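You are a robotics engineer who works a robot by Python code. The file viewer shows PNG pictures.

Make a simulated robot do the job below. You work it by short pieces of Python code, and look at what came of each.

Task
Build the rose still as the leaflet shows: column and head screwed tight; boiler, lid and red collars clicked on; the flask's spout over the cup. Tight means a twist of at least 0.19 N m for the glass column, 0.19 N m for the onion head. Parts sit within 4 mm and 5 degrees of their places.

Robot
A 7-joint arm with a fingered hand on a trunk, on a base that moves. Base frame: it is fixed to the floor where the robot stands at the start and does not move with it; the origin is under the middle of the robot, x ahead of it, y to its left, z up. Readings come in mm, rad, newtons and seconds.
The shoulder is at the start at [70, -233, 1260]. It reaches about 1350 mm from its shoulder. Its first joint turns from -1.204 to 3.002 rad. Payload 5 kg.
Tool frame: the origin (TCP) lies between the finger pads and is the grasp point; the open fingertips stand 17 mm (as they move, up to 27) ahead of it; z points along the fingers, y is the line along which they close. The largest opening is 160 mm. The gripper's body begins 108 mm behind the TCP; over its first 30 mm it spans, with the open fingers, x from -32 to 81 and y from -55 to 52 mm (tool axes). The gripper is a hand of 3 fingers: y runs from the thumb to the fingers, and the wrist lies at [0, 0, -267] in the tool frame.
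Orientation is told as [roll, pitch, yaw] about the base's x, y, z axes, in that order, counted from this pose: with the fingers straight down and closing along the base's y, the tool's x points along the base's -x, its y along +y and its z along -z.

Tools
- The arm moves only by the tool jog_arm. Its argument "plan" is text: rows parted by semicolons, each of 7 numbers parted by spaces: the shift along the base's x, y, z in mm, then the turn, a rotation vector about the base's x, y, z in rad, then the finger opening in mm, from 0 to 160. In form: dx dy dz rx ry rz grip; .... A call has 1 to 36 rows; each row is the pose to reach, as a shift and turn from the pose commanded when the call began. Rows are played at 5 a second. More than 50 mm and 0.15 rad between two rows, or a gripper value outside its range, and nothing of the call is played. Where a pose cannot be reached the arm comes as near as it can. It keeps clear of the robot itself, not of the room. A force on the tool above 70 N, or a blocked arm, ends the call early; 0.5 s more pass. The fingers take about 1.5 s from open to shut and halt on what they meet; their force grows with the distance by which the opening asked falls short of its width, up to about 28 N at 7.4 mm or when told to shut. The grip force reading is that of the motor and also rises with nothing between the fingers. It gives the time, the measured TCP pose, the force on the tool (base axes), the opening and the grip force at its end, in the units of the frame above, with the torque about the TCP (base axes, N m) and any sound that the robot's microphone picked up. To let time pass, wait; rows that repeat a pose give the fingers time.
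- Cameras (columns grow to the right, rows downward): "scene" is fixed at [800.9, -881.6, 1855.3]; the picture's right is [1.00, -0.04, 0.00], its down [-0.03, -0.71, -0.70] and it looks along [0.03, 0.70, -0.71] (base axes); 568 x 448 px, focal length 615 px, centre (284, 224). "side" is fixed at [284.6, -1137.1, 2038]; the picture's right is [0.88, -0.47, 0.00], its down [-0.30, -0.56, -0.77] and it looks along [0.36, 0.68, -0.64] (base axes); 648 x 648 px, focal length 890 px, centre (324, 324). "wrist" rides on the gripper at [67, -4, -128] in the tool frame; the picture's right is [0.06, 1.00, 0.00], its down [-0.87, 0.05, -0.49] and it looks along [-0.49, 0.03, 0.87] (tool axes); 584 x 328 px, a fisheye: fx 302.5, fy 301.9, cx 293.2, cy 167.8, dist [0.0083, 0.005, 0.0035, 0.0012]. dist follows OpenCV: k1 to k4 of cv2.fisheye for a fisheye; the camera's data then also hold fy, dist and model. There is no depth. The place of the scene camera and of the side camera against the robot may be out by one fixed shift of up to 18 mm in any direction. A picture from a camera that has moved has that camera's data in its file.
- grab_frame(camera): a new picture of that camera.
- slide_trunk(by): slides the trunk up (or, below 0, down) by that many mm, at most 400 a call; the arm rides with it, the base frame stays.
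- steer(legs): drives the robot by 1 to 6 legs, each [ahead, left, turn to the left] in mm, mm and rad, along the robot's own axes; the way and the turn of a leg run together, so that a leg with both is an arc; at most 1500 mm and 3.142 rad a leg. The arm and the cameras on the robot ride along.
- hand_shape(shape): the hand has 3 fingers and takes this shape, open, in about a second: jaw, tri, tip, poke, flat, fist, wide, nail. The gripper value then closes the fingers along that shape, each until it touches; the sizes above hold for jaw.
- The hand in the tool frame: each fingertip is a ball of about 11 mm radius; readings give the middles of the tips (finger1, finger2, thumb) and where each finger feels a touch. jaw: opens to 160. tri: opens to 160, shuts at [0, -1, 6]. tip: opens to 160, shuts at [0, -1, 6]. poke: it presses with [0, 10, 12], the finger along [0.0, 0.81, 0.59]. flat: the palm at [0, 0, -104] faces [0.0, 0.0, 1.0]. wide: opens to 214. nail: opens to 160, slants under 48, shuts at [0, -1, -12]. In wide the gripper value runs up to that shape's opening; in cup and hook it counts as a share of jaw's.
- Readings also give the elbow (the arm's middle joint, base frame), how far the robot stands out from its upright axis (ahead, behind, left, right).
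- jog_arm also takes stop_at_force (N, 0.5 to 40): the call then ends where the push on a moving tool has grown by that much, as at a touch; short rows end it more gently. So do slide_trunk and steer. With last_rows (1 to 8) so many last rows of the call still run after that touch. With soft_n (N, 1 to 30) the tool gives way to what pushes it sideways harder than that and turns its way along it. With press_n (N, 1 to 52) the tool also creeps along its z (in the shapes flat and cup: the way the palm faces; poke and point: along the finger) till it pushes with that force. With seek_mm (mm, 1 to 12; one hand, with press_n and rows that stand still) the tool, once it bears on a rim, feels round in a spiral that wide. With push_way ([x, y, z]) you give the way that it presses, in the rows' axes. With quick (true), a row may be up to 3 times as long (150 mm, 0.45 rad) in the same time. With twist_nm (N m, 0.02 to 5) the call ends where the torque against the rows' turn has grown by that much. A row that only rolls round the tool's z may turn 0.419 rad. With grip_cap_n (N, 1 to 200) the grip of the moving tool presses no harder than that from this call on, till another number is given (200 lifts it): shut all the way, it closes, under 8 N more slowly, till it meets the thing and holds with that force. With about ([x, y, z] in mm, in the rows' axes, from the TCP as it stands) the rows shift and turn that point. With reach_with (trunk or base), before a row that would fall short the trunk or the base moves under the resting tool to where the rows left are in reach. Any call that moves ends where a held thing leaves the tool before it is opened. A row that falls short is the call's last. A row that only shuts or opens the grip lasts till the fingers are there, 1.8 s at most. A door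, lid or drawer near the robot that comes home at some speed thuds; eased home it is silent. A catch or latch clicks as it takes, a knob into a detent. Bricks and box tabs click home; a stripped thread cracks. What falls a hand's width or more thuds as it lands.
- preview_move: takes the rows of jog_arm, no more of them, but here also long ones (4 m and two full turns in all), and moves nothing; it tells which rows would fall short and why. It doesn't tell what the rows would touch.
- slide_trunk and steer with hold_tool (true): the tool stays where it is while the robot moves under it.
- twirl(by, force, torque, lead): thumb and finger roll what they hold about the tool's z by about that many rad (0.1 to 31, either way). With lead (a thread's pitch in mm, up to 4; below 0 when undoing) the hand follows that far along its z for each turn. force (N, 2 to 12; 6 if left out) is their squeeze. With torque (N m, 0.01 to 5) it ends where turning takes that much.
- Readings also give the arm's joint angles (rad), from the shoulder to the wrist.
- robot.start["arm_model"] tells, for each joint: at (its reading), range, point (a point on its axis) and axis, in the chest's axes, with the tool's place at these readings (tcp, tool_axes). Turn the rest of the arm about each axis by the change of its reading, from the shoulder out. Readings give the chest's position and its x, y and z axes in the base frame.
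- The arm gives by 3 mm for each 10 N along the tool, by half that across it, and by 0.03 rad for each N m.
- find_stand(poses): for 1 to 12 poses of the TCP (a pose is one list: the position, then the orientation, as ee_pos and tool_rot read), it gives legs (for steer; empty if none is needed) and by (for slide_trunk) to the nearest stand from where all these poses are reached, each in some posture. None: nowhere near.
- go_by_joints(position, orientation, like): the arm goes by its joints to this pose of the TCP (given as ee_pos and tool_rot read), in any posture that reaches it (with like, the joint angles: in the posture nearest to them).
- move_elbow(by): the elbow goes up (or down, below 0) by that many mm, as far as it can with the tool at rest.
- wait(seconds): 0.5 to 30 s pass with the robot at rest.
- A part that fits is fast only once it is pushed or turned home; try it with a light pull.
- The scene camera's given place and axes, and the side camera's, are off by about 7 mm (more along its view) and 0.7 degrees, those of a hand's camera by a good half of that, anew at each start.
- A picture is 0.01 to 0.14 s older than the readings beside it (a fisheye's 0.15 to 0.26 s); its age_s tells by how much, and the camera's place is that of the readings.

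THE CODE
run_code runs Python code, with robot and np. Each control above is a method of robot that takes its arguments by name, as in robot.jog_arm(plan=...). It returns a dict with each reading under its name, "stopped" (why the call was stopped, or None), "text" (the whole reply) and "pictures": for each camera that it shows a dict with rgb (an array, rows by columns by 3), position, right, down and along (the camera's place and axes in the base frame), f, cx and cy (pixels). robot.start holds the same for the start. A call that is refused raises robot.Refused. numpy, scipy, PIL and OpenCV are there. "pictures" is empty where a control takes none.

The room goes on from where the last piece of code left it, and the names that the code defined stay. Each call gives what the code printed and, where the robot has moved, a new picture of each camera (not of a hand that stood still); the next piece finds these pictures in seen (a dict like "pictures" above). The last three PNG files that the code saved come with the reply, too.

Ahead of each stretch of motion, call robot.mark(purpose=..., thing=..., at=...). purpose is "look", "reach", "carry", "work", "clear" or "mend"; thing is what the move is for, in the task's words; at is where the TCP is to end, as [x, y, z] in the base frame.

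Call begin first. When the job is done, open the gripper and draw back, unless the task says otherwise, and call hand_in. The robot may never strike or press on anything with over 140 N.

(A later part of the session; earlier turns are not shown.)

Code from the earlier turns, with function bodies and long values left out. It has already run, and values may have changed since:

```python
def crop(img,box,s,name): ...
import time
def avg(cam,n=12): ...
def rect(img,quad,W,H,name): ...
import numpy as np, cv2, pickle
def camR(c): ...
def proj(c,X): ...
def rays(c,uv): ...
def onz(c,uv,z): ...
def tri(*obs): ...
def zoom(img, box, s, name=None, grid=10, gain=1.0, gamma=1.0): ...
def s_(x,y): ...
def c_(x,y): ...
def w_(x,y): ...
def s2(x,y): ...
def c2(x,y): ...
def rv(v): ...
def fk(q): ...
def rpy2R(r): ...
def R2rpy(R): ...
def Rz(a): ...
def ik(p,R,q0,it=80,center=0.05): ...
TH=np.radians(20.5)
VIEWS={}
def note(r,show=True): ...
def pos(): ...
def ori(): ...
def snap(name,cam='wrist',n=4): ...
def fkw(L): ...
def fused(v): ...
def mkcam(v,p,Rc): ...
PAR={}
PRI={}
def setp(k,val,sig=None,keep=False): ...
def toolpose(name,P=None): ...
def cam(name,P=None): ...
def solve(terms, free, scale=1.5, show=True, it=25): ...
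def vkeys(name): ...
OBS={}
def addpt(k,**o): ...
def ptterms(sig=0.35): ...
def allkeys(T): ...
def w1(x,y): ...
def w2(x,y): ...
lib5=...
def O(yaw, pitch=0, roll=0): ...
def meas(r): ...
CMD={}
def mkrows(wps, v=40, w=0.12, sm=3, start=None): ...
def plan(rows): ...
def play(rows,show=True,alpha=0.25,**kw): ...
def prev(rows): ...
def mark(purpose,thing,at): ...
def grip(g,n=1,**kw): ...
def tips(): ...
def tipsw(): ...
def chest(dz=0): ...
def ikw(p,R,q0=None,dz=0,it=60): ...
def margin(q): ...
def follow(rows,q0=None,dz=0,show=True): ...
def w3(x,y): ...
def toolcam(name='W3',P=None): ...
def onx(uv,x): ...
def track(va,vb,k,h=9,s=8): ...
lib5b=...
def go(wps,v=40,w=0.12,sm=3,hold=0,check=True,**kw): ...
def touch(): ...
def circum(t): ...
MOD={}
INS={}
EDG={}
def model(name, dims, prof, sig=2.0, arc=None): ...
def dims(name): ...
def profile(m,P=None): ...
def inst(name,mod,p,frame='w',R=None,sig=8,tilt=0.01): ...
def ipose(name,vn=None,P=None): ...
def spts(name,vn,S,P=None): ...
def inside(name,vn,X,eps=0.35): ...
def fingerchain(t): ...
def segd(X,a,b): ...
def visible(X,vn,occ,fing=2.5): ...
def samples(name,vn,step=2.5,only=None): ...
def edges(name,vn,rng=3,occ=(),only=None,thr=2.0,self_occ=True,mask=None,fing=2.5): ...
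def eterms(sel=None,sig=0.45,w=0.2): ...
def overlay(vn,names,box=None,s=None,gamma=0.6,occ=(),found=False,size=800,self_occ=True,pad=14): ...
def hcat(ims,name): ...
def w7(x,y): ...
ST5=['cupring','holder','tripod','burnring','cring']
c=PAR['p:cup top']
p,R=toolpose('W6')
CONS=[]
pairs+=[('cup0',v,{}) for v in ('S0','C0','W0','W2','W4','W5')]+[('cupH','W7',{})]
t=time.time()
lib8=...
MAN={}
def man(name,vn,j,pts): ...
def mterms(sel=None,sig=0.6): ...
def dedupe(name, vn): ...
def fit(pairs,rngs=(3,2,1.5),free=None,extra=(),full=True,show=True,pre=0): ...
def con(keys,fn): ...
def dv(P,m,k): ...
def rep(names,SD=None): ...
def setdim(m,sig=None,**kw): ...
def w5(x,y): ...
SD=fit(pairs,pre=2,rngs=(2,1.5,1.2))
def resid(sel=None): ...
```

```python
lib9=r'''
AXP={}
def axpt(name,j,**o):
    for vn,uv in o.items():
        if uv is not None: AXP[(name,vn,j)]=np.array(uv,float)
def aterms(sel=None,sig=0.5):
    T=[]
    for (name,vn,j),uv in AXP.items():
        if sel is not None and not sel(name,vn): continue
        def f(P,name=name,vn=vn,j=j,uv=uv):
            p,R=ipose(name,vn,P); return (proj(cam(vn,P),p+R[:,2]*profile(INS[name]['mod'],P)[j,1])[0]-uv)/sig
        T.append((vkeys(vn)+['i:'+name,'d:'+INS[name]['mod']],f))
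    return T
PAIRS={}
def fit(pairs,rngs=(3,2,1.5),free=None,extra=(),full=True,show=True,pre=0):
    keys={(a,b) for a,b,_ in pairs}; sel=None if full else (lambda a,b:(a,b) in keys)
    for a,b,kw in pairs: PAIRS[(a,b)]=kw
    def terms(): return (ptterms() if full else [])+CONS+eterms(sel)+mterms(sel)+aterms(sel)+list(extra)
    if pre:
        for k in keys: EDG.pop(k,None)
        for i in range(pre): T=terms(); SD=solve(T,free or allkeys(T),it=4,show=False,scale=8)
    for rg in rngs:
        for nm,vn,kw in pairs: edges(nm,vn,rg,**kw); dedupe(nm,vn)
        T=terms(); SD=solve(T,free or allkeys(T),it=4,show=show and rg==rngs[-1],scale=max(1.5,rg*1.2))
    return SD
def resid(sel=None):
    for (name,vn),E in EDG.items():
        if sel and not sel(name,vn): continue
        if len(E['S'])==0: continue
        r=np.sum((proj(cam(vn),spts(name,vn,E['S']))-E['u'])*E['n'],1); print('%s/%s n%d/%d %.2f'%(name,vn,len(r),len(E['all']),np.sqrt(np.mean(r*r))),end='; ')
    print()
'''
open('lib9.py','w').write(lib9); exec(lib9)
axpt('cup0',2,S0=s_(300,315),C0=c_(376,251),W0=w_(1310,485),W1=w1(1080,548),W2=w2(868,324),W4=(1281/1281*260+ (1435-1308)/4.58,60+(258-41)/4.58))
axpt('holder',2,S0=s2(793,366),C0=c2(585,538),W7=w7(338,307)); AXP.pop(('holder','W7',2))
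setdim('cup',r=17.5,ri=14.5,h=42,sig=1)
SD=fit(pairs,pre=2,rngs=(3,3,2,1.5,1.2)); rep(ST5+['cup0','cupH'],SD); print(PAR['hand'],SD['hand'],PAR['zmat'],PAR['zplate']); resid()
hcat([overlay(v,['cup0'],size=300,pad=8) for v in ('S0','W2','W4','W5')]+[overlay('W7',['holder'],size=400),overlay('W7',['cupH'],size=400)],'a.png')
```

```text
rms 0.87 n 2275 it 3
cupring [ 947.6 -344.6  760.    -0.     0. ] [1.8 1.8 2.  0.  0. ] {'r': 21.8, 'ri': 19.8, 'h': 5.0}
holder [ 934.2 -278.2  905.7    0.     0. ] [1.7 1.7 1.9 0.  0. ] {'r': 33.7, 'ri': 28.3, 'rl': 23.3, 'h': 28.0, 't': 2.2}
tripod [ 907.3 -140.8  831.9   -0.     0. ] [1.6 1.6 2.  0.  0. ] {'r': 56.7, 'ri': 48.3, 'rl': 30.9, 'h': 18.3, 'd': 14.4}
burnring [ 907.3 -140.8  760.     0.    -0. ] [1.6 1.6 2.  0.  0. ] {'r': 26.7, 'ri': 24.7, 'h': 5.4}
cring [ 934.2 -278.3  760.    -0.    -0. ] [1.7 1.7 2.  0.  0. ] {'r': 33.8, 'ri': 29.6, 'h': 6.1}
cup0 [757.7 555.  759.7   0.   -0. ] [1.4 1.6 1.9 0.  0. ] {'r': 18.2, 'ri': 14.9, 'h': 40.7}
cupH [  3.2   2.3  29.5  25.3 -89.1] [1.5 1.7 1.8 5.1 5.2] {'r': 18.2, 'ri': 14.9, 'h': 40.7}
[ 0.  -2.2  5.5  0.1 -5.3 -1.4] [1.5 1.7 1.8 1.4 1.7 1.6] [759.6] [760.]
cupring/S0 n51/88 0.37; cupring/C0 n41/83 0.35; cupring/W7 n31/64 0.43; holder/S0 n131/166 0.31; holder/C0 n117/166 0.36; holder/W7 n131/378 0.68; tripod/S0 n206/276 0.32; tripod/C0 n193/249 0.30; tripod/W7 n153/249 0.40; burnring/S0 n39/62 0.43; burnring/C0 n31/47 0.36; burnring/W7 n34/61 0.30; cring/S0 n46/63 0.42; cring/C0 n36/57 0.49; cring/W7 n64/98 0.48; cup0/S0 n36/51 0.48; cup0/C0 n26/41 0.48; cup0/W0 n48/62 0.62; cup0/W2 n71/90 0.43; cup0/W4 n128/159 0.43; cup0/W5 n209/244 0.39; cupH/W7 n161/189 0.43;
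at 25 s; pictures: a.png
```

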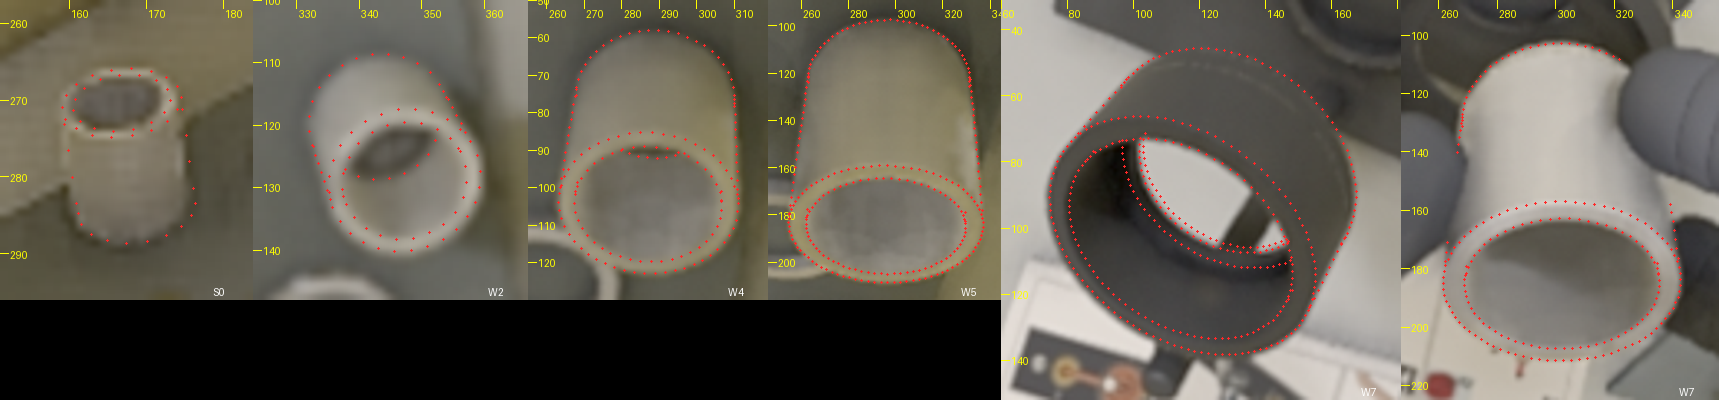

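```python
lib10=r'''
def sdist(name,X,pose=None):
    p,R=pose or ipose(name); L=(X-p)@R; Q=np.c_[np.hypot(L[:,0],L[:,1]),L[:,2]]; pr=profile(INS[name]['mod']); d=np.full(len(X),1e9); c=np.zeros(len(X),bool)
    for a,b in zip(pr,np.roll(pr,-1,0)):
        if np.allclose(a,b): continue
        if not (a[0]<0.01 and b[0]<0.01): d=np.minimum(d,segd(Q,a,b))
        if a[1]!=b[1]: c^=((a[1]>Q[:,1])!=(b[1]>Q[:,1]))&(Q[:,0]<a[0]+(Q[:,1]-a[1])*(b[0]-a[0])/(b[1]-a[1]))
    return np.where(c,-d,d)
def tipsfor(g): return np.array([[15,g/2+11,6],[-15,g/2+11,6],[0,-g/2-11,5]])
def handsph(t):
    S=[];N=[]
    for k,(a,b,r) in enumerate(fingerchain(t)):
        for s in np.linspace(0,1,6): S.append([*(a+(b-a)*s),r if k%3<2 else 12.5-1.5*s]); N.append(['f1','f2','th'][k//3]+'abc'[k%3])
    for x in (-20,0,20):
        for y in (-42,-21,0,21,42):
            for z in (-119,-135,-152): S.append([x,y,z,15]); N.append('palm')
    for y in (-22,-4,14):
        for x,z in ((66,-123),(66,-140),(45,-145)): S.append([x,y,z,16]); N.append('cam')
    for z in np.arange(-190,-400,-25): S.append([0,0,z,45]); N.append('wrist')
    return np.array(S,float),N
OBST=[]
def clear(rows,obst=None,held=None,t=None,skip=(),show=True,top=4):
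    best={}; obst=[o for o in (OBST if obst is None else obst) if o not in skip]
    P=[(CMD['p'],CMD['R'],CMD['g'])]+list(rows) if len(rows)>1 else list(rows); Q=[P[0]+(0,)]
    for i,(a,b) in enumerate(zip(P,P[1:])):
        n=max(1,int(np.linalg.norm(b[0]-a[0])/10))
        for s in np.arange(1,n+1)/n: Q.append((a[0]+(b[0]-a[0])*s,b[1],a[2]+(b[2]-a[2])*s,i))
    HS=None
    if held:
        pr=profile(INS[held]['mod']); a=PAR['i:'+held]; Rh=INS[held]['R']@rv([a[3]/1000,a[4]/1000,0]); L=[]
        for (r1,z1),(r2,z2) in zip(pr,pr[1:]):
            for s in np.linspace(0,1,max(2,int(abs(z2-z1)/10)+1)):
                for th in np.arange(16)*np.pi/8: r=r1+(r2-r1)*s; L.append([r*np.cos(th),r*np.sin(th),z1+(z2-z1)*s])
        HS=np.c_[a[:3]+np.array(L)@Rh.T,np.zeros(len(L))]
    for p,R,g,i in Q:
        S,N=handsph(t if t is not None else (tips() if held else tipsfor(g)))
        if HS is not None: S=np.vstack([S,HS]); N=N+['held']*len(HS)
        X=p+S[:,:3]@R.T; U=X@Rz(TH)
        D={o:sdist(o,X)-S[:,3] for o in obst if np.linalg.norm(PAR['i:'+o][:2]-p[:2])<420}
        D['floor']=X[:,2]-S[:,3]-760; D['wallL']=378-U[:,1]-S[:,3]
        D['leaflet']=np.where((X[:,1]<110)&(X[:,2]<1050),(X-np.array([1023,40,752.]))@LEAFN-S[:,3],999)
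        for o,d in D.items():
            for tag,m in (('',np.array([n!='held' for n in N])),('*',np.array([n=='held' for n in N]))):
                if not m.any(): continue
                j=np.where(m,d,1e9).argmin()
                if o+tag not in best or d[j]<best[o+tag][0]: best[o+tag]=(round(float(d[j]),1),N[j],i)
    b=sorted(best.items(),key=lambda kv:kv[1][0])
    if show: print('clear:',b[:top])
    return b
LEAFN=np.cross([144.6,-400,0],[138,47,267.]); LEAFN=LEAFN/np.linalg.norm(LEAFN)*(1 if LEAFN[2]>0 else -1)
def post(name,r,p,h):
    model(name,dict(r=r,h=h),'[(0,0),(r,0),(r,h),(0,h)]'); inst(name,name,p)
def upright(held,yaw_R):
    # the tool orientation nearest to yaw_R in which the held part stands upright
    a=PAR['i:'+held]; ax=yaw_R@(INS[held]['R']@rv([a[3]/1000,a[4]/1000,0]))[:,2]; c=np.cross(ax,[0,0,1]); s=np.linalg.norm(c)
    return rv(c/max(s,1e-9)*np.arctan2(s,ax[2]))@yaw_R
def tcpfor(held,target,R): return np.array(target,float)-R@PAR['i:'+held][:3]
'''
open('lib10.py','w').write(lib10); exec(lib10)
print(LEAFN)
post('post',6,[*PAR['p:post top'][:2],760],150)
OBST[:]=['holder','tripod','post','cring']
Rp=upright('cupH',O(95,20)); tgt=PAR['i:cupring'][:3].copy(); pp=tcpfor('cupH',tgt,Rp); print(pp,R2rpy(Rp))
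rows=mkrows([([895,-330,950],O(75,17),None,35),(pp+[-3,-12,95],Rp,None,28),(pp+[0,0,32],Rp,None,18)]); rows+=[rows[-1]]*2
clear(rows,held='cupH'); follow(rows); print(prev(rows),len(rows))
mark('carry','cup',pp)
play(rows); print(tips()); snap('W8'); snap('C2','scene'); snap('S2','side')
zoom(VIEWS['W8']['f32'],(0,0,584,328),3,'a.png',grid=20,gamma=0.6)
```

```text
[-0.8 -0.3  0.5]
[ 950.5 -348.8  789.4] [ 0.  -0.3  1.7]
clear: [('holder*', (6.5, 'held', 6)), ('holder', (16.8, 'f2c', 7)), ('cring*', (30.3, 'held', 13)), ('floor*', (32.0, 'held', 13))]
worst margin,joint,row (np.float64(0.27), 4, 0) err 0.0 q [ 0.9  1.4 -1.4  1.6 -1.   0.1 -1.2] elbow max u,z 366.0 1449.0
every row is in reach
fingertips at the last pose, as now bent (base frame): [[933.0, -363.0, 813.0], [925.0, -335.0, 820.0], [975.0, -345.0, 818.0]] 16
t 28.3 pos [951.8, -348.6, 821.5] rot [0.009, -0.262, 1.657] F [0.5, 0.0, -0.1] T [0.01, 0.01, 0.0] w 26.2 gf 12.6  
    mean force: [0.23, -0.07, -0.3] | touch: [[9.3, 11.8, 7.2], [-13.2, 17.7, 4.4], [-2.0, -16.4, 5.1]] | joints allow a turn about the tool's z of: [4.014, -1.92]
    meas-cmd [1.3 0.2 0.1] [3. 2. 2.] q [1.557, 1.377, -2.18, 1.59, -0.833, 0.215, -1.082] elbow uvz [ 397. -761. 1427.]
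[[ 15.5  18.4   5.3]
 [-15.2  24.    5.8]
 [  0.7 -25.2   4. ]]
at 28 s; pictures: scene, wrist, side, a.png
```

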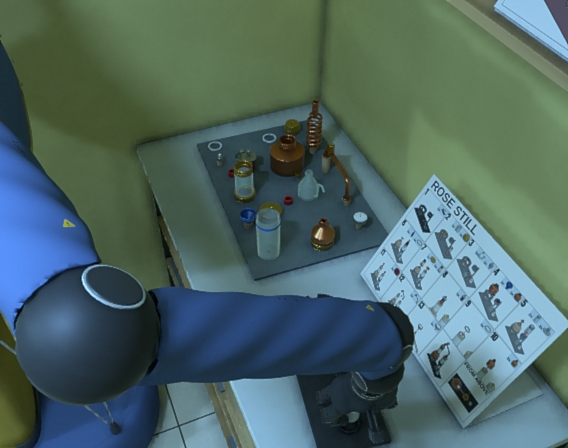

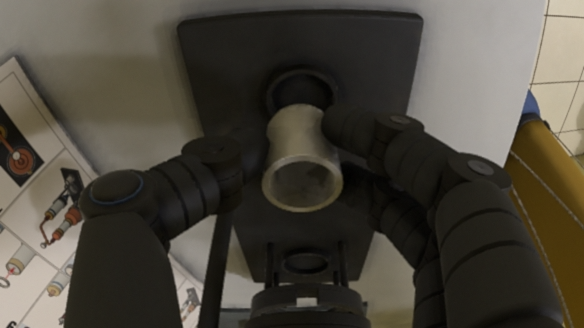

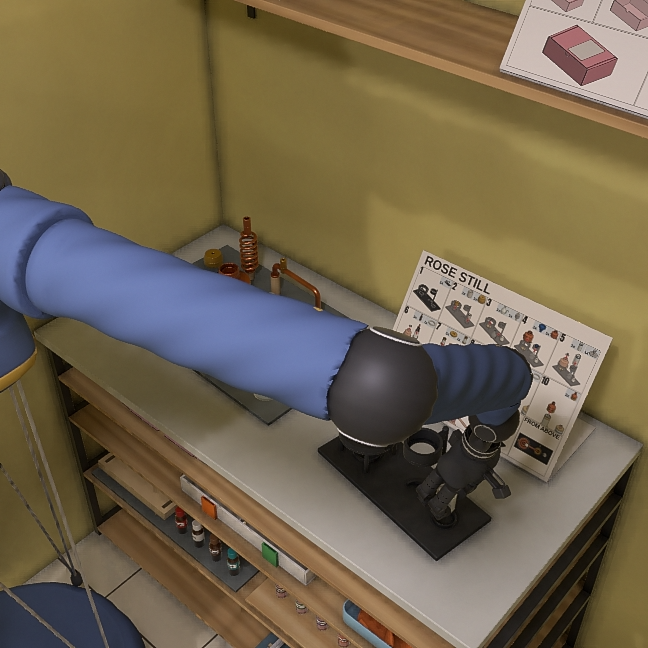

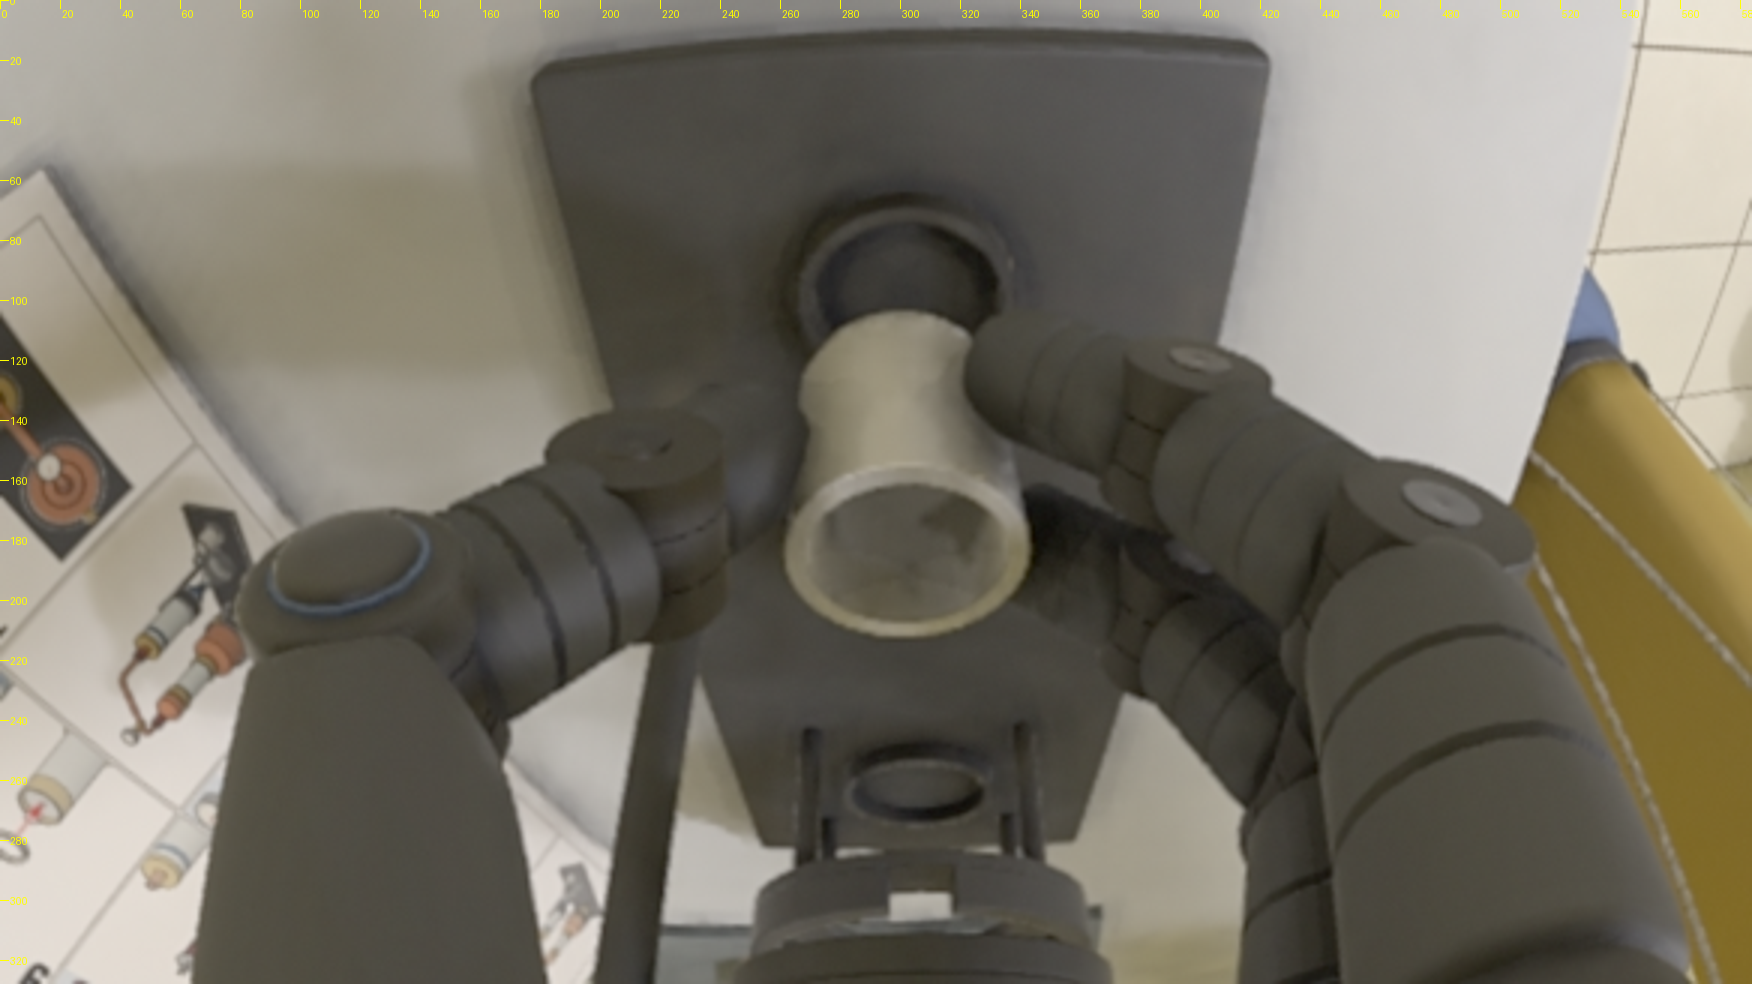

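```python
def newheld(new,old,tilt=60):
    a=PAR['i:'+old].copy(); inst(new,INS[old]['mod'],a[:3],frame='t',R=INS[old]['R'],tilt=tilt); PAR['i:'+new][3:]=a[3:]; PRI['i:'+new][0][3:]=a[3:]
newheld('cupH2','cupH')
man('cupH2','W8',2,[w7(784,549),w7(1031,549),w7(907,465),w7(907,637)]); man('cupH2','W8',1,[w7(905,311)])
man('cupring','W8',3,[w7(816,290),w7(999,288),w7(906,222)]); man('burnring','W8',3,[w7(852,790),w7(984,790),w7(918,770)])
pairs8=[('cupH2','W8',{}),('cupring','W8',dict(occ=['cupH2'],thr=1.2)),('burnring','W8',dict(thr=1.2)),('tripod','W8',dict(thr=1.2,mask=lambda u:u[:,1]<300))]
SD=fit(pairs8,pre=2,rngs=(2,1.5)); SD=fit(pairs+pairs8,rngs=(2,1.2)); rep(ST5+['cupH2'],SD); print(PAR['hand'],SD['hand'],PAR['zmat'],PAR['zplate'],PAR['v:W8'])
p,R=ipose('cupH2','W8'); print(p,R[:,2]*57.3,PAR['i:cupring'][:3]-p)
hcat([overlay('W8',['cupH2','cupring'],size=700),overlay('W8',['burnring','tripod'],box=(240,230,380,328),size=1000,gamma=0.5)],'a.png')
```

```text
rms 0.93 n 2691 it 3
rms 0.85 n 2795 it 3
cupring [ 947.6 -344.   759.9    0.     0. ] [1.2 1.1 1.8 0.  0. ] {'r': 21.8, 'ri': 20.0, 'h': 4.0}
holder [ 934.5 -277.9  906.3    0.    -0. ] [1.1 1.  1.7 0.  0. ] {'r': 33.7, 'ri': 28.6, 'rl': 23.2, 'h': 28.9, 't': 2.1}
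tripod [ 907.7 -140.3  831.8   -0.     0. ] [1.  1.  1.8 0.  0. ] {'r': 56.8, 'ri': 48.4, 'rl': 31.0, 'h': 18.3, 'd': 14.6}
burnring [ 907.7 -140.3  759.9    0.     0. ] [1.  1.  1.8 0.  0. ] {'r': 27.3, 'ri': 24.6, 'h': 6.6}
cring [ 934.5 -277.9  759.9    0.    -0. ] [1.1 1.  1.8 0.  0. ] {'r': 33.6, 'ri': 29.4, 'h': 6.2}
cupH2 [   1.9    2.    30.1   29.  -129.5] [1.2 1.1 1.7 5.1 5. ] {'r': 18.2, 'ri': 15.0, 'h': 40.7}
[-0.2 -2.2  6.1 -0.5 -6.  -1.7] [1.2 1.2 1.6 1.3 1.5 1.5] [759.] [759.9] [-0.2  0.   0.3  0.4  0.2  0.4]
[ 948.8 -342.4  791.9] [-0.3 -2.4 57.2] [ -1.2  -1.6 -32. ]
at 28 s; pictures: a.png
```

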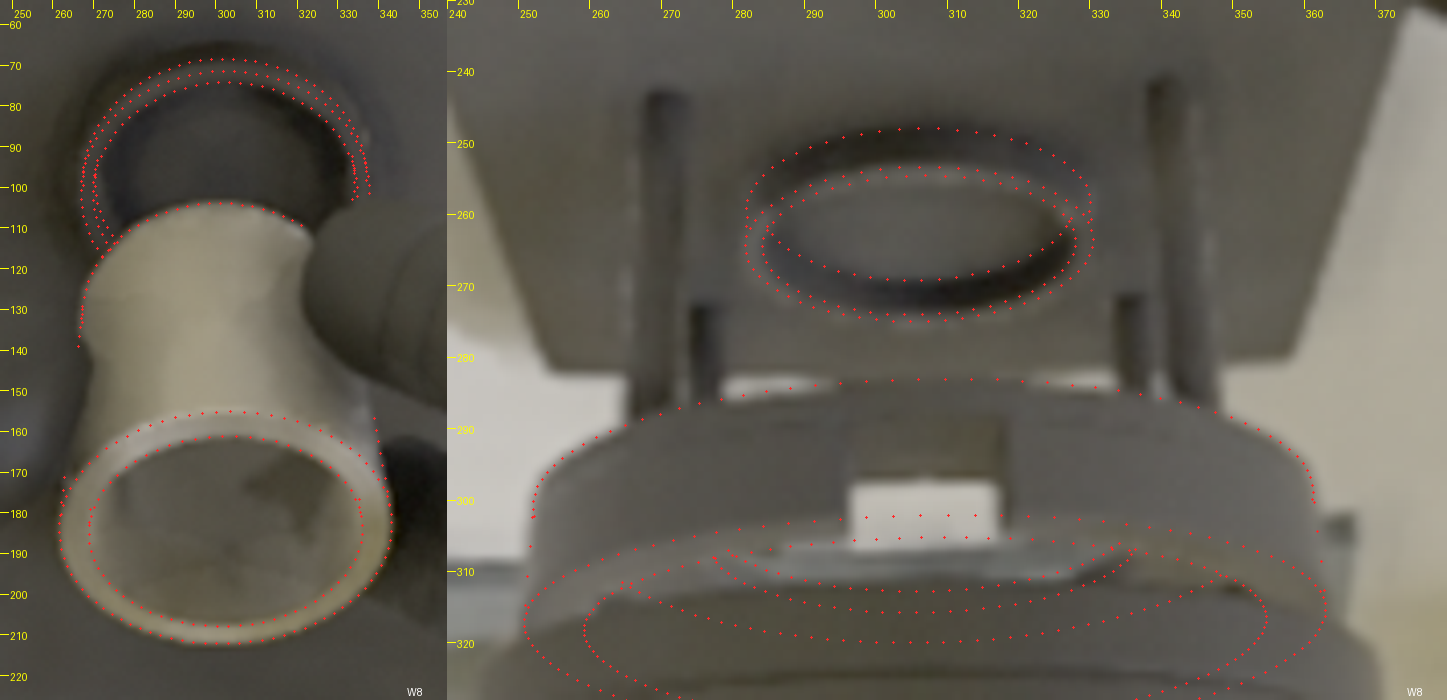

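```python
setdim('cupring',sig=0.1,h=6.3); setdim('cupring',sig=0.6,r=22,ri=19.3)
SD=fit(pairs+pairs8,rngs=(1.5,1.2)); rep(['cupring','cupH2'])
def rel(held,vn,target,up=True,R=None):
    # commanded pose that puts the held part at target, judged from picture vn (taken at the present pose)
    tp,tR=toolpose(vn); Rn=upright(held,tR if R is None else R) if up else tR; pn=tcpfor(held,target,Rn)
    return CMD['p']+pn-tp, Rn@tR.T@CMD['R']
pp,Rp=rel('cupH2','W8',PAR['i:cupring'][:3]); print(pp-CMD['p'])
go([(pp+[0,0,13],Rp,None,10)],sm=2)
r=go([(pp+[0,0,-5],Rp,None,3)],sm=1,stop_at_force=3)
print(pos()-pp)
snap('W9'); zoom(VIEWS['W9']['f32'],(220,50,390,230),4,'a.png',grid=10,gamma=0.6)
```

```text
rms 0.82 n 2887 it 3
cupring [ 947.7 -344.2  760.6   -0.     0. ]  {'r': 21.7, 'ri': 19.0, 'h': 6.3}
cupH2 [   2.     1.9   30.4   29.  -130.4]  {'r': 18.2, 'ri': 15.0, 'h': 40.6}
[ -1.2  -0.4 -30.9]
t 29.3 pos [950.1, -349.8, 804.0] rot [0.02, -0.217, 1.656] F [-0.2, 0.0, -0.8] T [0.01, 0.0, -0.01] w 26.2 gf 12.1  
    touch: [[8.5, 12.4, 7.2], [-12.9, 16.8, 5.4], [-1.6, -15.7, 5.5]] | joints allow a turn about the tool's z of: [4.014, -1.92]
    meas-cmd [ 0.4 -0.6  0.5] [-0.  3.  3.] q [1.477, 1.358, -2.108, 1.581, -0.853, 0.168, -1.077] elbow uvz [ 405. -758. 1419.]
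t 30.6 pos [948.6, -348.6, 800.1] rot [0.02, -0.217, 1.656] F [0.7, 0.0, -0.7] T [-0.02, -0.04, 0.05] w 26.6 gf 11.9 STOP: stopped in row 4: the force on the tool changed by as much as was asked; the commanded pose now lies on the row's line, as far along as the tool got
    touch: [[9.0, 11.7, 7.0], [-13.2, 16.4, 4.9], [-2.6, -17.1, 5.6]] | joints allow a turn about the tool's z of: [4.014, -1.92] | stopped in row 4: the force on the tool changed by as much as was asked; the commanded pose now lies on the row's line, as far along as the tool got
    meas-cmd [-1.1  0.6 14.6] [-0.  3.  3.] q [1.466, 1.354, -2.108, 1.576, -0.845, 0.168, -1.077] elbow uvz [ 406. -757. 1418.]
[-1.1  0.6  9.6]
at 31 s; pictures: scene, wrist, side, a.png
```

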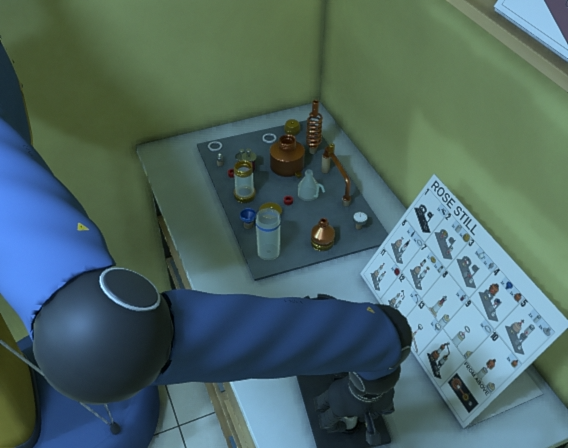

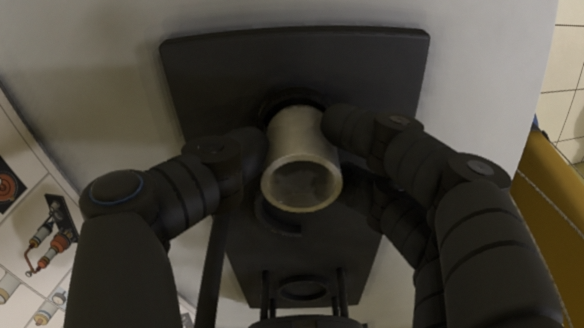

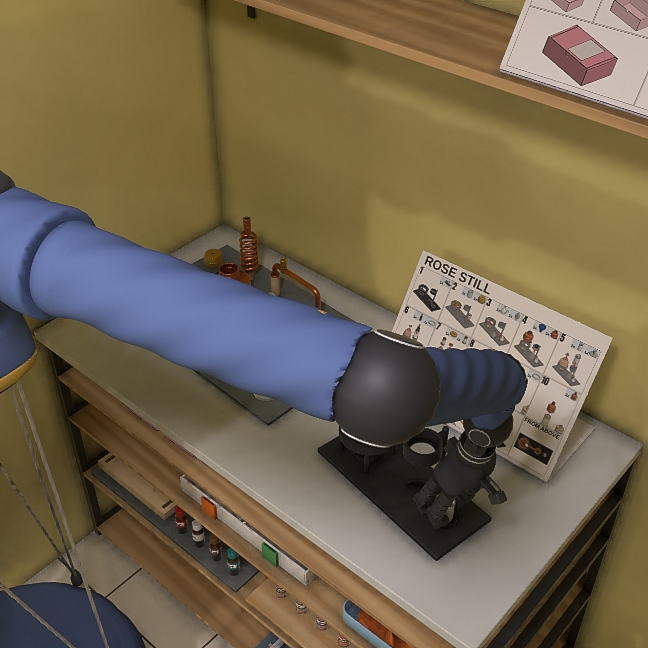

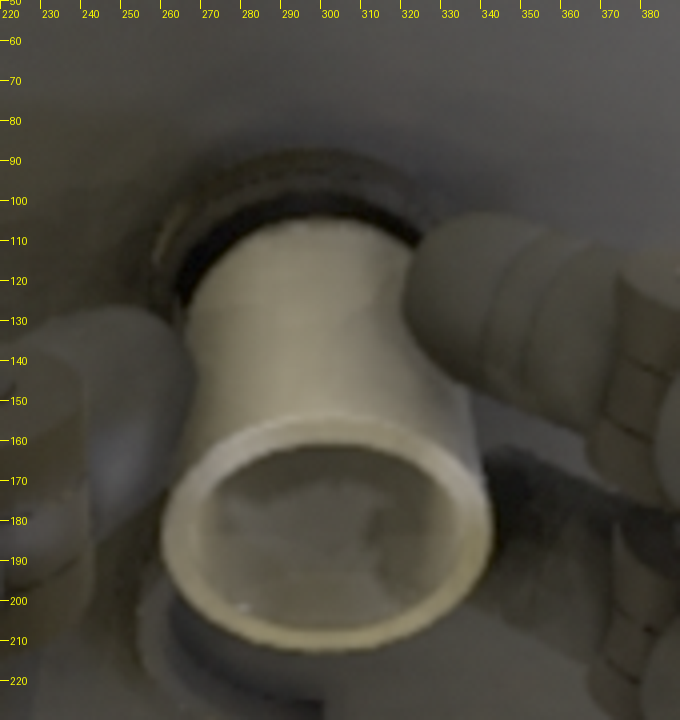

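```python
newheld('cupH3','cupH2')
pairs9=[('cupH3','W9',{}),('cupring','W9',dict(occ=['cupH3'],thr=1.2)),('burnring','W9',dict(thr=1.2))]
def z9(x,y): return (220+x/4,50+y/4)
man('cupring','W9',3,[z9(315,189),z9(172,290),z9(230,212),z9(400,212)])
man('cupH3','W9',1,[z9(325,219),z9(215,268)])
SD=fit(pairs9,pre=2,rngs=(2,1.5)); SD=fit(pairs+pairs8+pairs9,rngs=(1.5,1.2)); rep(['cupring','cupH3'],SD); print(PAR['hand'],PAR['zmat'],PAR['zplate'],PAR['v:W9'])
p,R=ipose('cupH3','W9'); print(p,R[:,2]*57.3,PAR['i:cupring'][:3]-p)
hcat([overlay('W9',['cupH3','cupring'],size=800,gamma=0.5)],'a.png')
```

```text
rms 0.87 n 3238 it 3
rms 0.83 n 3281 it 3
cupring [ 948.3 -344.7  761.6   -0.     0. ] [1.1 0.9 1.7 0.  0. ] {'r': 21.6, 'ri': 19.0, 'h': 6.4}
cupH3 [   0.6    1.2   30.4   43.9 -145.3] [1.1 1.  1.6 4.6 5. ] {'r': 18.2, 'ri': 15.0, 'h': 40.6}
[-0.5 -3.1  6.3 -0.6 -7.4 -2.4] [759.2] [761.6] [-0.1  1.1 -0.5 -0.9 -0.1  0.8]
[ 946.6 -341.8  768.9] [ 0.7 -0.8 57.3] [ 1.8 -2.9 -7.4]
at 31 s; pictures: a.png
```

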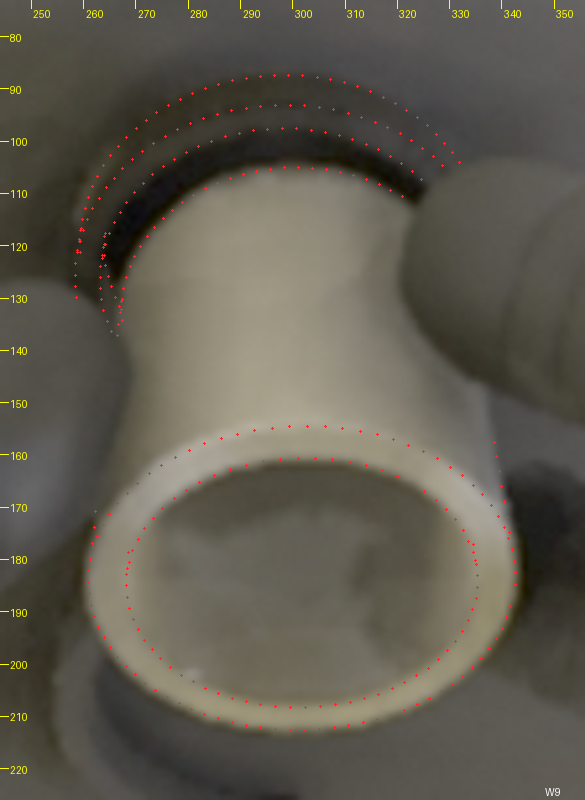

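```python
lib5=lib5.replace('alpha=0.25','alpha=0.0'); _c=dict(CMD); exec(lib5); exec(lib5b); CMD.update(_c); open('lib5.py','w').write(lib5)
p0=CMD['p'].copy()
rows=[(p0+[0.9,-1.4,0.7],CMD['R'],0),(p0+[1.6,-2.7,0.3],CMD['R'],0)]+[(p0+[1.6,-2.7,-z],CMD['R'],0) for z in (1,3,5,7,9,11,13)]
m0=pos(); r=play(rows,stop_at_force=3); print(pos()-m0)
snap('W10'); zoom(VIEWS['W10']['f32'],(220,50,390,230),4,'a.png',grid=10,gamma=0.6)
```

```text
t 32.8 pos [951.5, -350.3, 792.6] rot [0.018, -0.217, 1.656] F [0.7, -1.4, 0.1] T [0.06, 0.02, 0.01] w 27.4 gf 11.5 STOP: stopped in row 8: the force on the tool changed by as much as was asked; the commanded pose now lies on the row's line, as far along as the tool got
    touch: [[9.1, 12.5, 7.4], [-12.9, 16.7, 4.9], [-2.2, -16.7, 4.6]] | joints allow a turn about the tool's z of: [4.189, -1.92] | stopped in row 8: the force on the tool changed by as much as was asked; the commanded pose now lies on the row's line, as far along as the tool got
    meas-cmd [1.3 1.  5.5] [ 0. -2. -0.] q [1.45, 1.346, -2.105, 1.56, -0.833, 0.173, -1.08] elbow uvz [ 409. -754. 1412.]
[ 2.9 -1.7 -7.5]
at 33 s; pictures: scene, wrist, side, a.png
```

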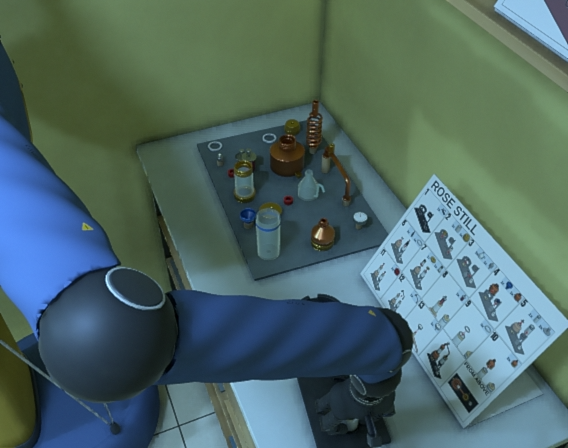

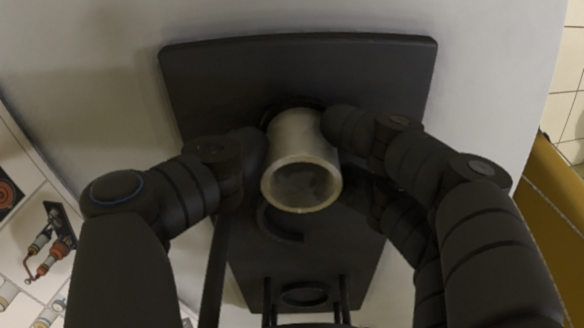

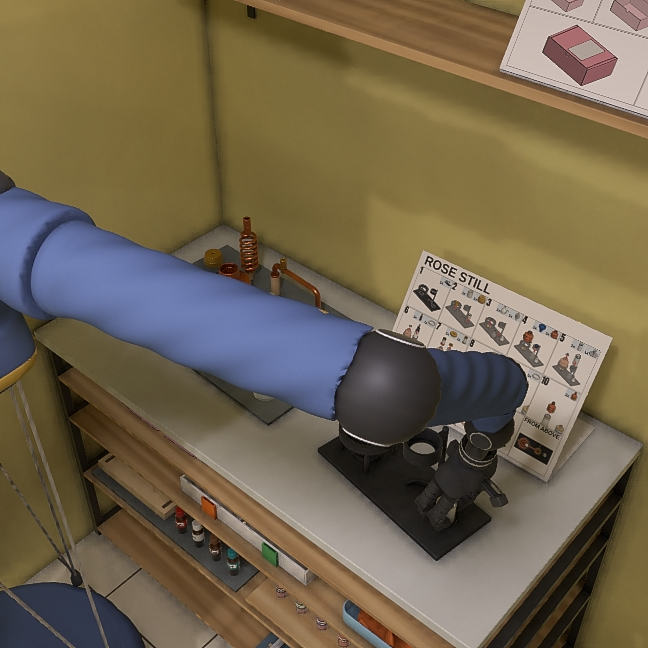

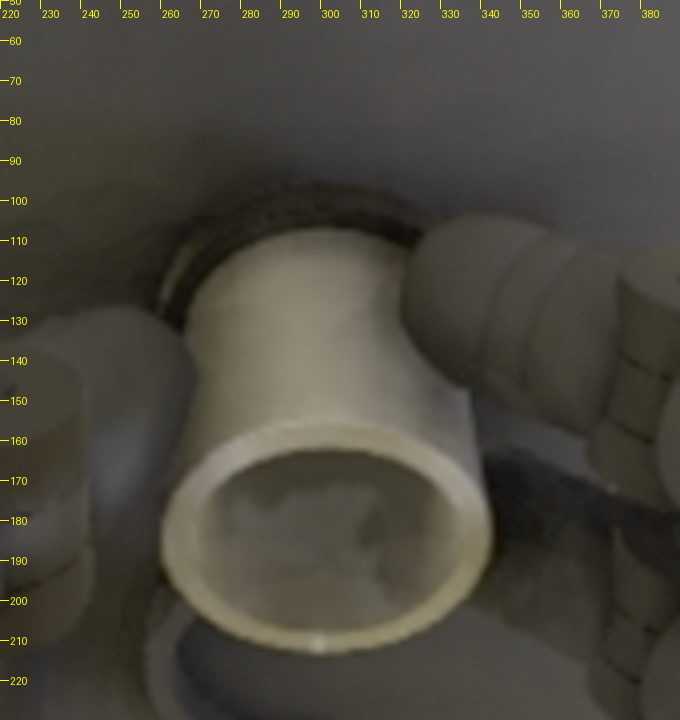

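```python
inst('cup','cup',PAR['i:cupring'][:3]); OBST.append('cup')
p0=CMD['p'].copy(); R0=CMD['R']
mark('clear','cup',p0+[0,-20,110])
grip(56)
snap('W11')
A=np.array([905,-175,965.])
rows=mkrows([(p0+[0,-10,45],None,56,22),(p0+[-5,-22,150],O(80,10),70,35),(A,O(25,0),110,35)]); rows+=[rows[-1]]*2
clear(rows); follow(rows); t=prev(rows); print(t,len(rows))
mark('reach','burner',[888,585,797])
play(rows); snap('W12'); zoom(VIEWS['W12']['f32'],(0,0,584,328),3,'a.png',grid=20,gamma=0.6)
```

```text
t 34.0 pos [951.7, -350.8, 792.5] rot [0.02, -0.217, 1.656] F [-0.3, 1.0, 0.0] T [0.01, 0.0, -0.02] w 56.2 gf 0.1  
    mean force: [0.12, -0.11, 0.44] | joints allow a turn about the tool's z of: [4.189, -1.92]
    meas-cmd [ 0.2 -0.5 -0.1] [-0.  2.  0.] q [1.45, 1.346, -2.105, 1.56, -0.833, 0.175, -1.08] elbow uvz [ 409. -754. 1412.]
clear: [('cup', (8.3, 'f2c', 0)), ('floor', (13.2, 'f1c', 0)), ('holder', (25.9, 'f2c', 7)), ('cring', (27.5, 'f2c', 0))]
worst margin,joint,row (np.float64(0.21), 5, 14) err 0.0 q [ 1.7  1.2 -2.   2.  -1.3 -0.1  0.7] elbow max u,z 479.0 1460.0
every row is in reach
fingertips at the last pose, as now bent (base frame): [[874.0, -148.0, 958.0], [902.0, -135.0, 958.0], [921.0, -212.0, 959.0]] 18
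t 37.6 pos [903.7, -175.9, 963.9] rot [-0.002, 0.002, 0.435] F [-0.5, 0.0, 0.1] T [0.03, -0.03, 0.02] w 106.1 gf 0.1  
    mean force: [0.12, 0.29, 0.2] | joints allow a turn about the tool's z of: [2.269, -3.665]
    meas-cmd [-1.3 -0.9 -1.1] [-3.  1. -1.] q [1.625, 1.246, -1.923, 2.002, -1.295, -0.115, 0.658] elbow uvz [ 470. -738. 1452.]
at 38 s; pictures: scene, wrist, side, a.png
```

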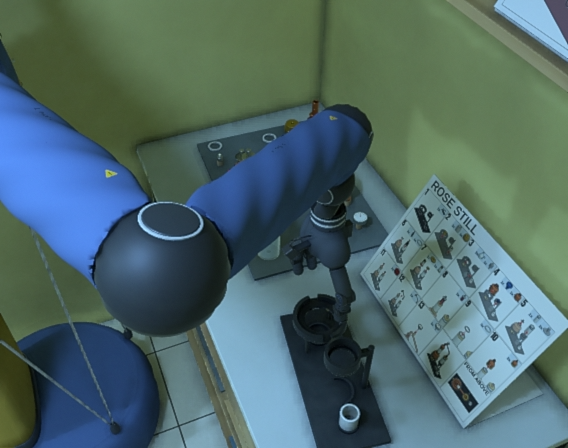

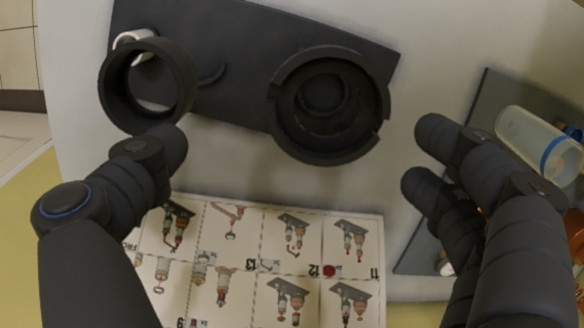

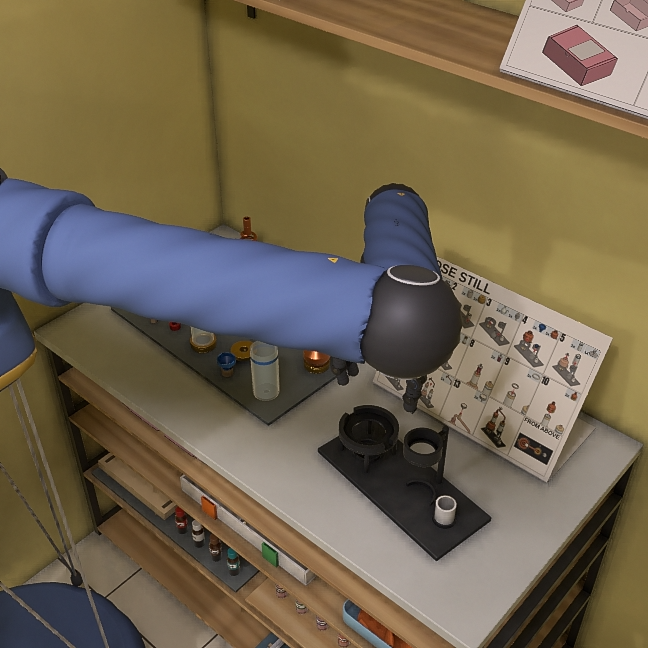

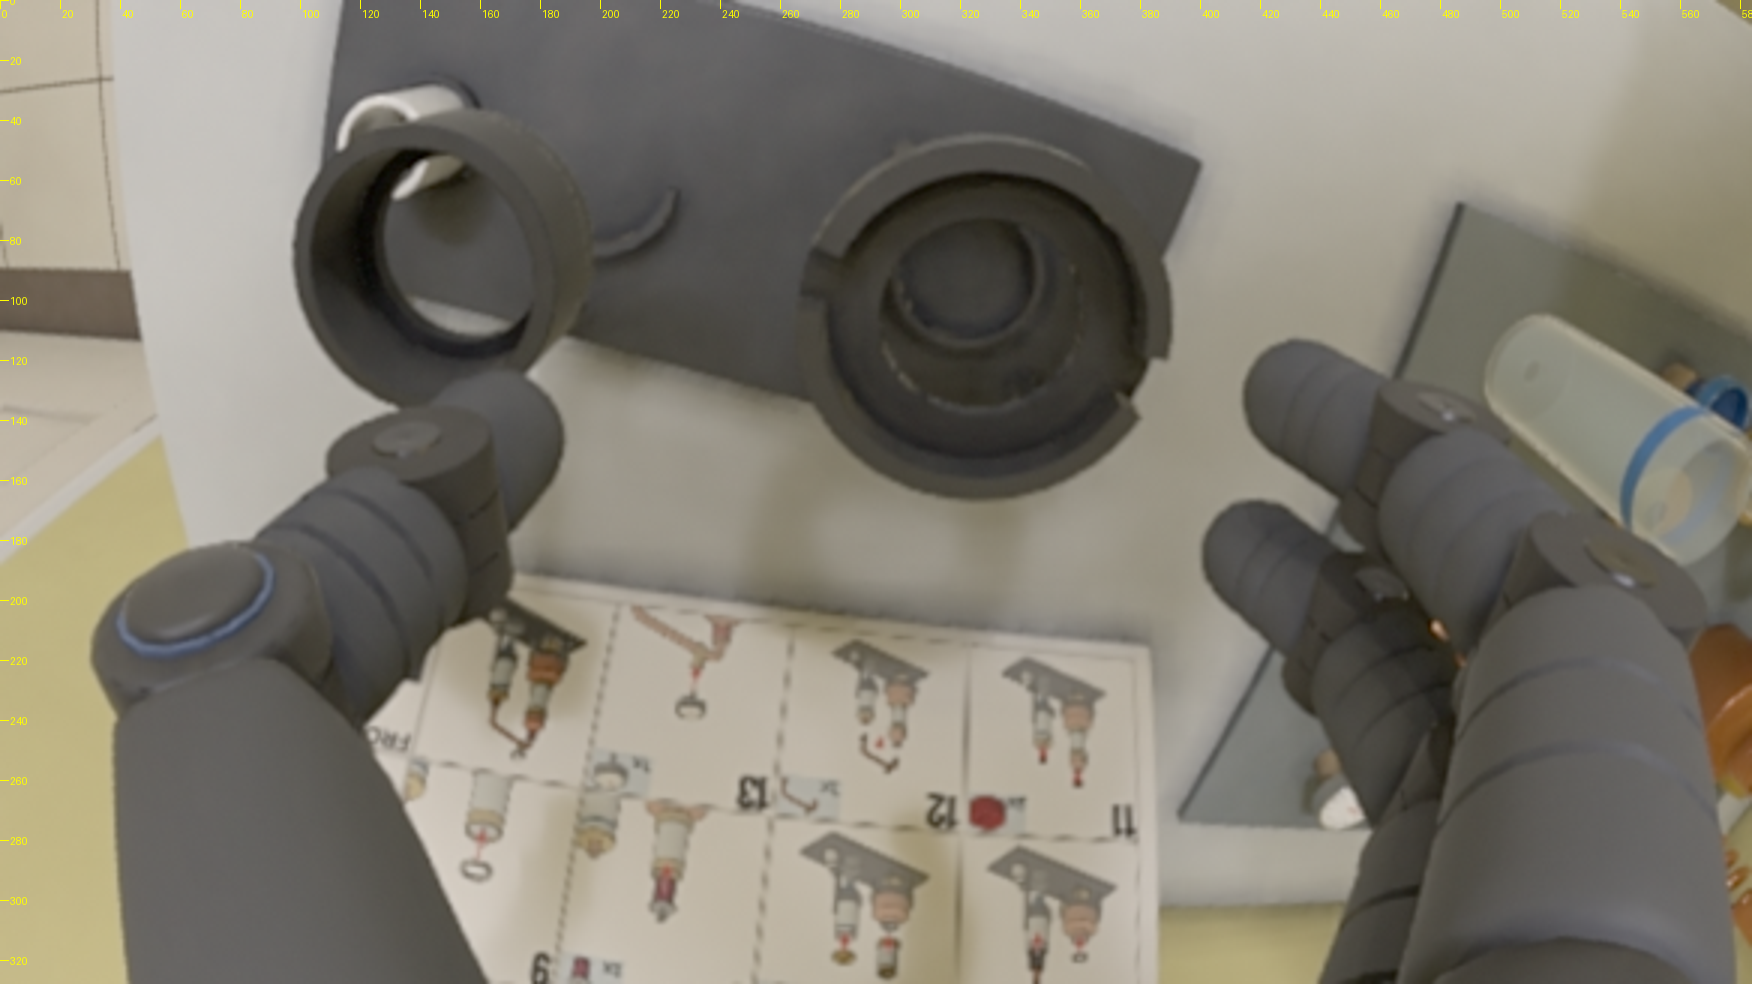

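```python
A=np.array([880,235,975.])
rows=mkrows([(A,O(8,0),110,42)]); rows+=[rows[-1]]*2
follow(rows); t=prev(rows); print(t,len(rows))
play(rows); snap('W13'); snap('C3','scene',8); snap('S3','side',8); zoom(VIEWS['W13']['f32'],(0,0,584,328),3,'a.png',grid=20,gamma=0.7)
```

```text
worst margin,joint,row (np.float64(0.21), 5, 0) err 0.0 q [ 1.7  0.5 -2.   1.8 -1.2  0.   1.5] elbow max u,z 769.0 1499.0
every row is in reach
fingertips at the last pose, as now bent (base frame): [[855.0, 296.0, 968.0], [885.0, 300.0, 968.0], [888.0, 167.0, 969.0]] 14
t 40.6 pos [879.1, 233.9, 975.3] rot [-0.003, -0.001, 0.143] F [-0.3, -0.4, 0.7] T [0.03, 0.0, -0.02] w 106.1 gf 0.0  
    mean force: [-0.09, 0.11, 0.1] | joints allow a turn about the tool's z of: [1.396, -4.712]
    meas-cmd [-0.9 -1.1  0.3] [-3. -1.  3.] q [1.651, 0.515, -1.939, 1.843, -1.241, -0.023, 1.525] elbow uvz [ 764. -462. 1483.]
at 41 s; pictures: scene, wrist, side, a.png
```

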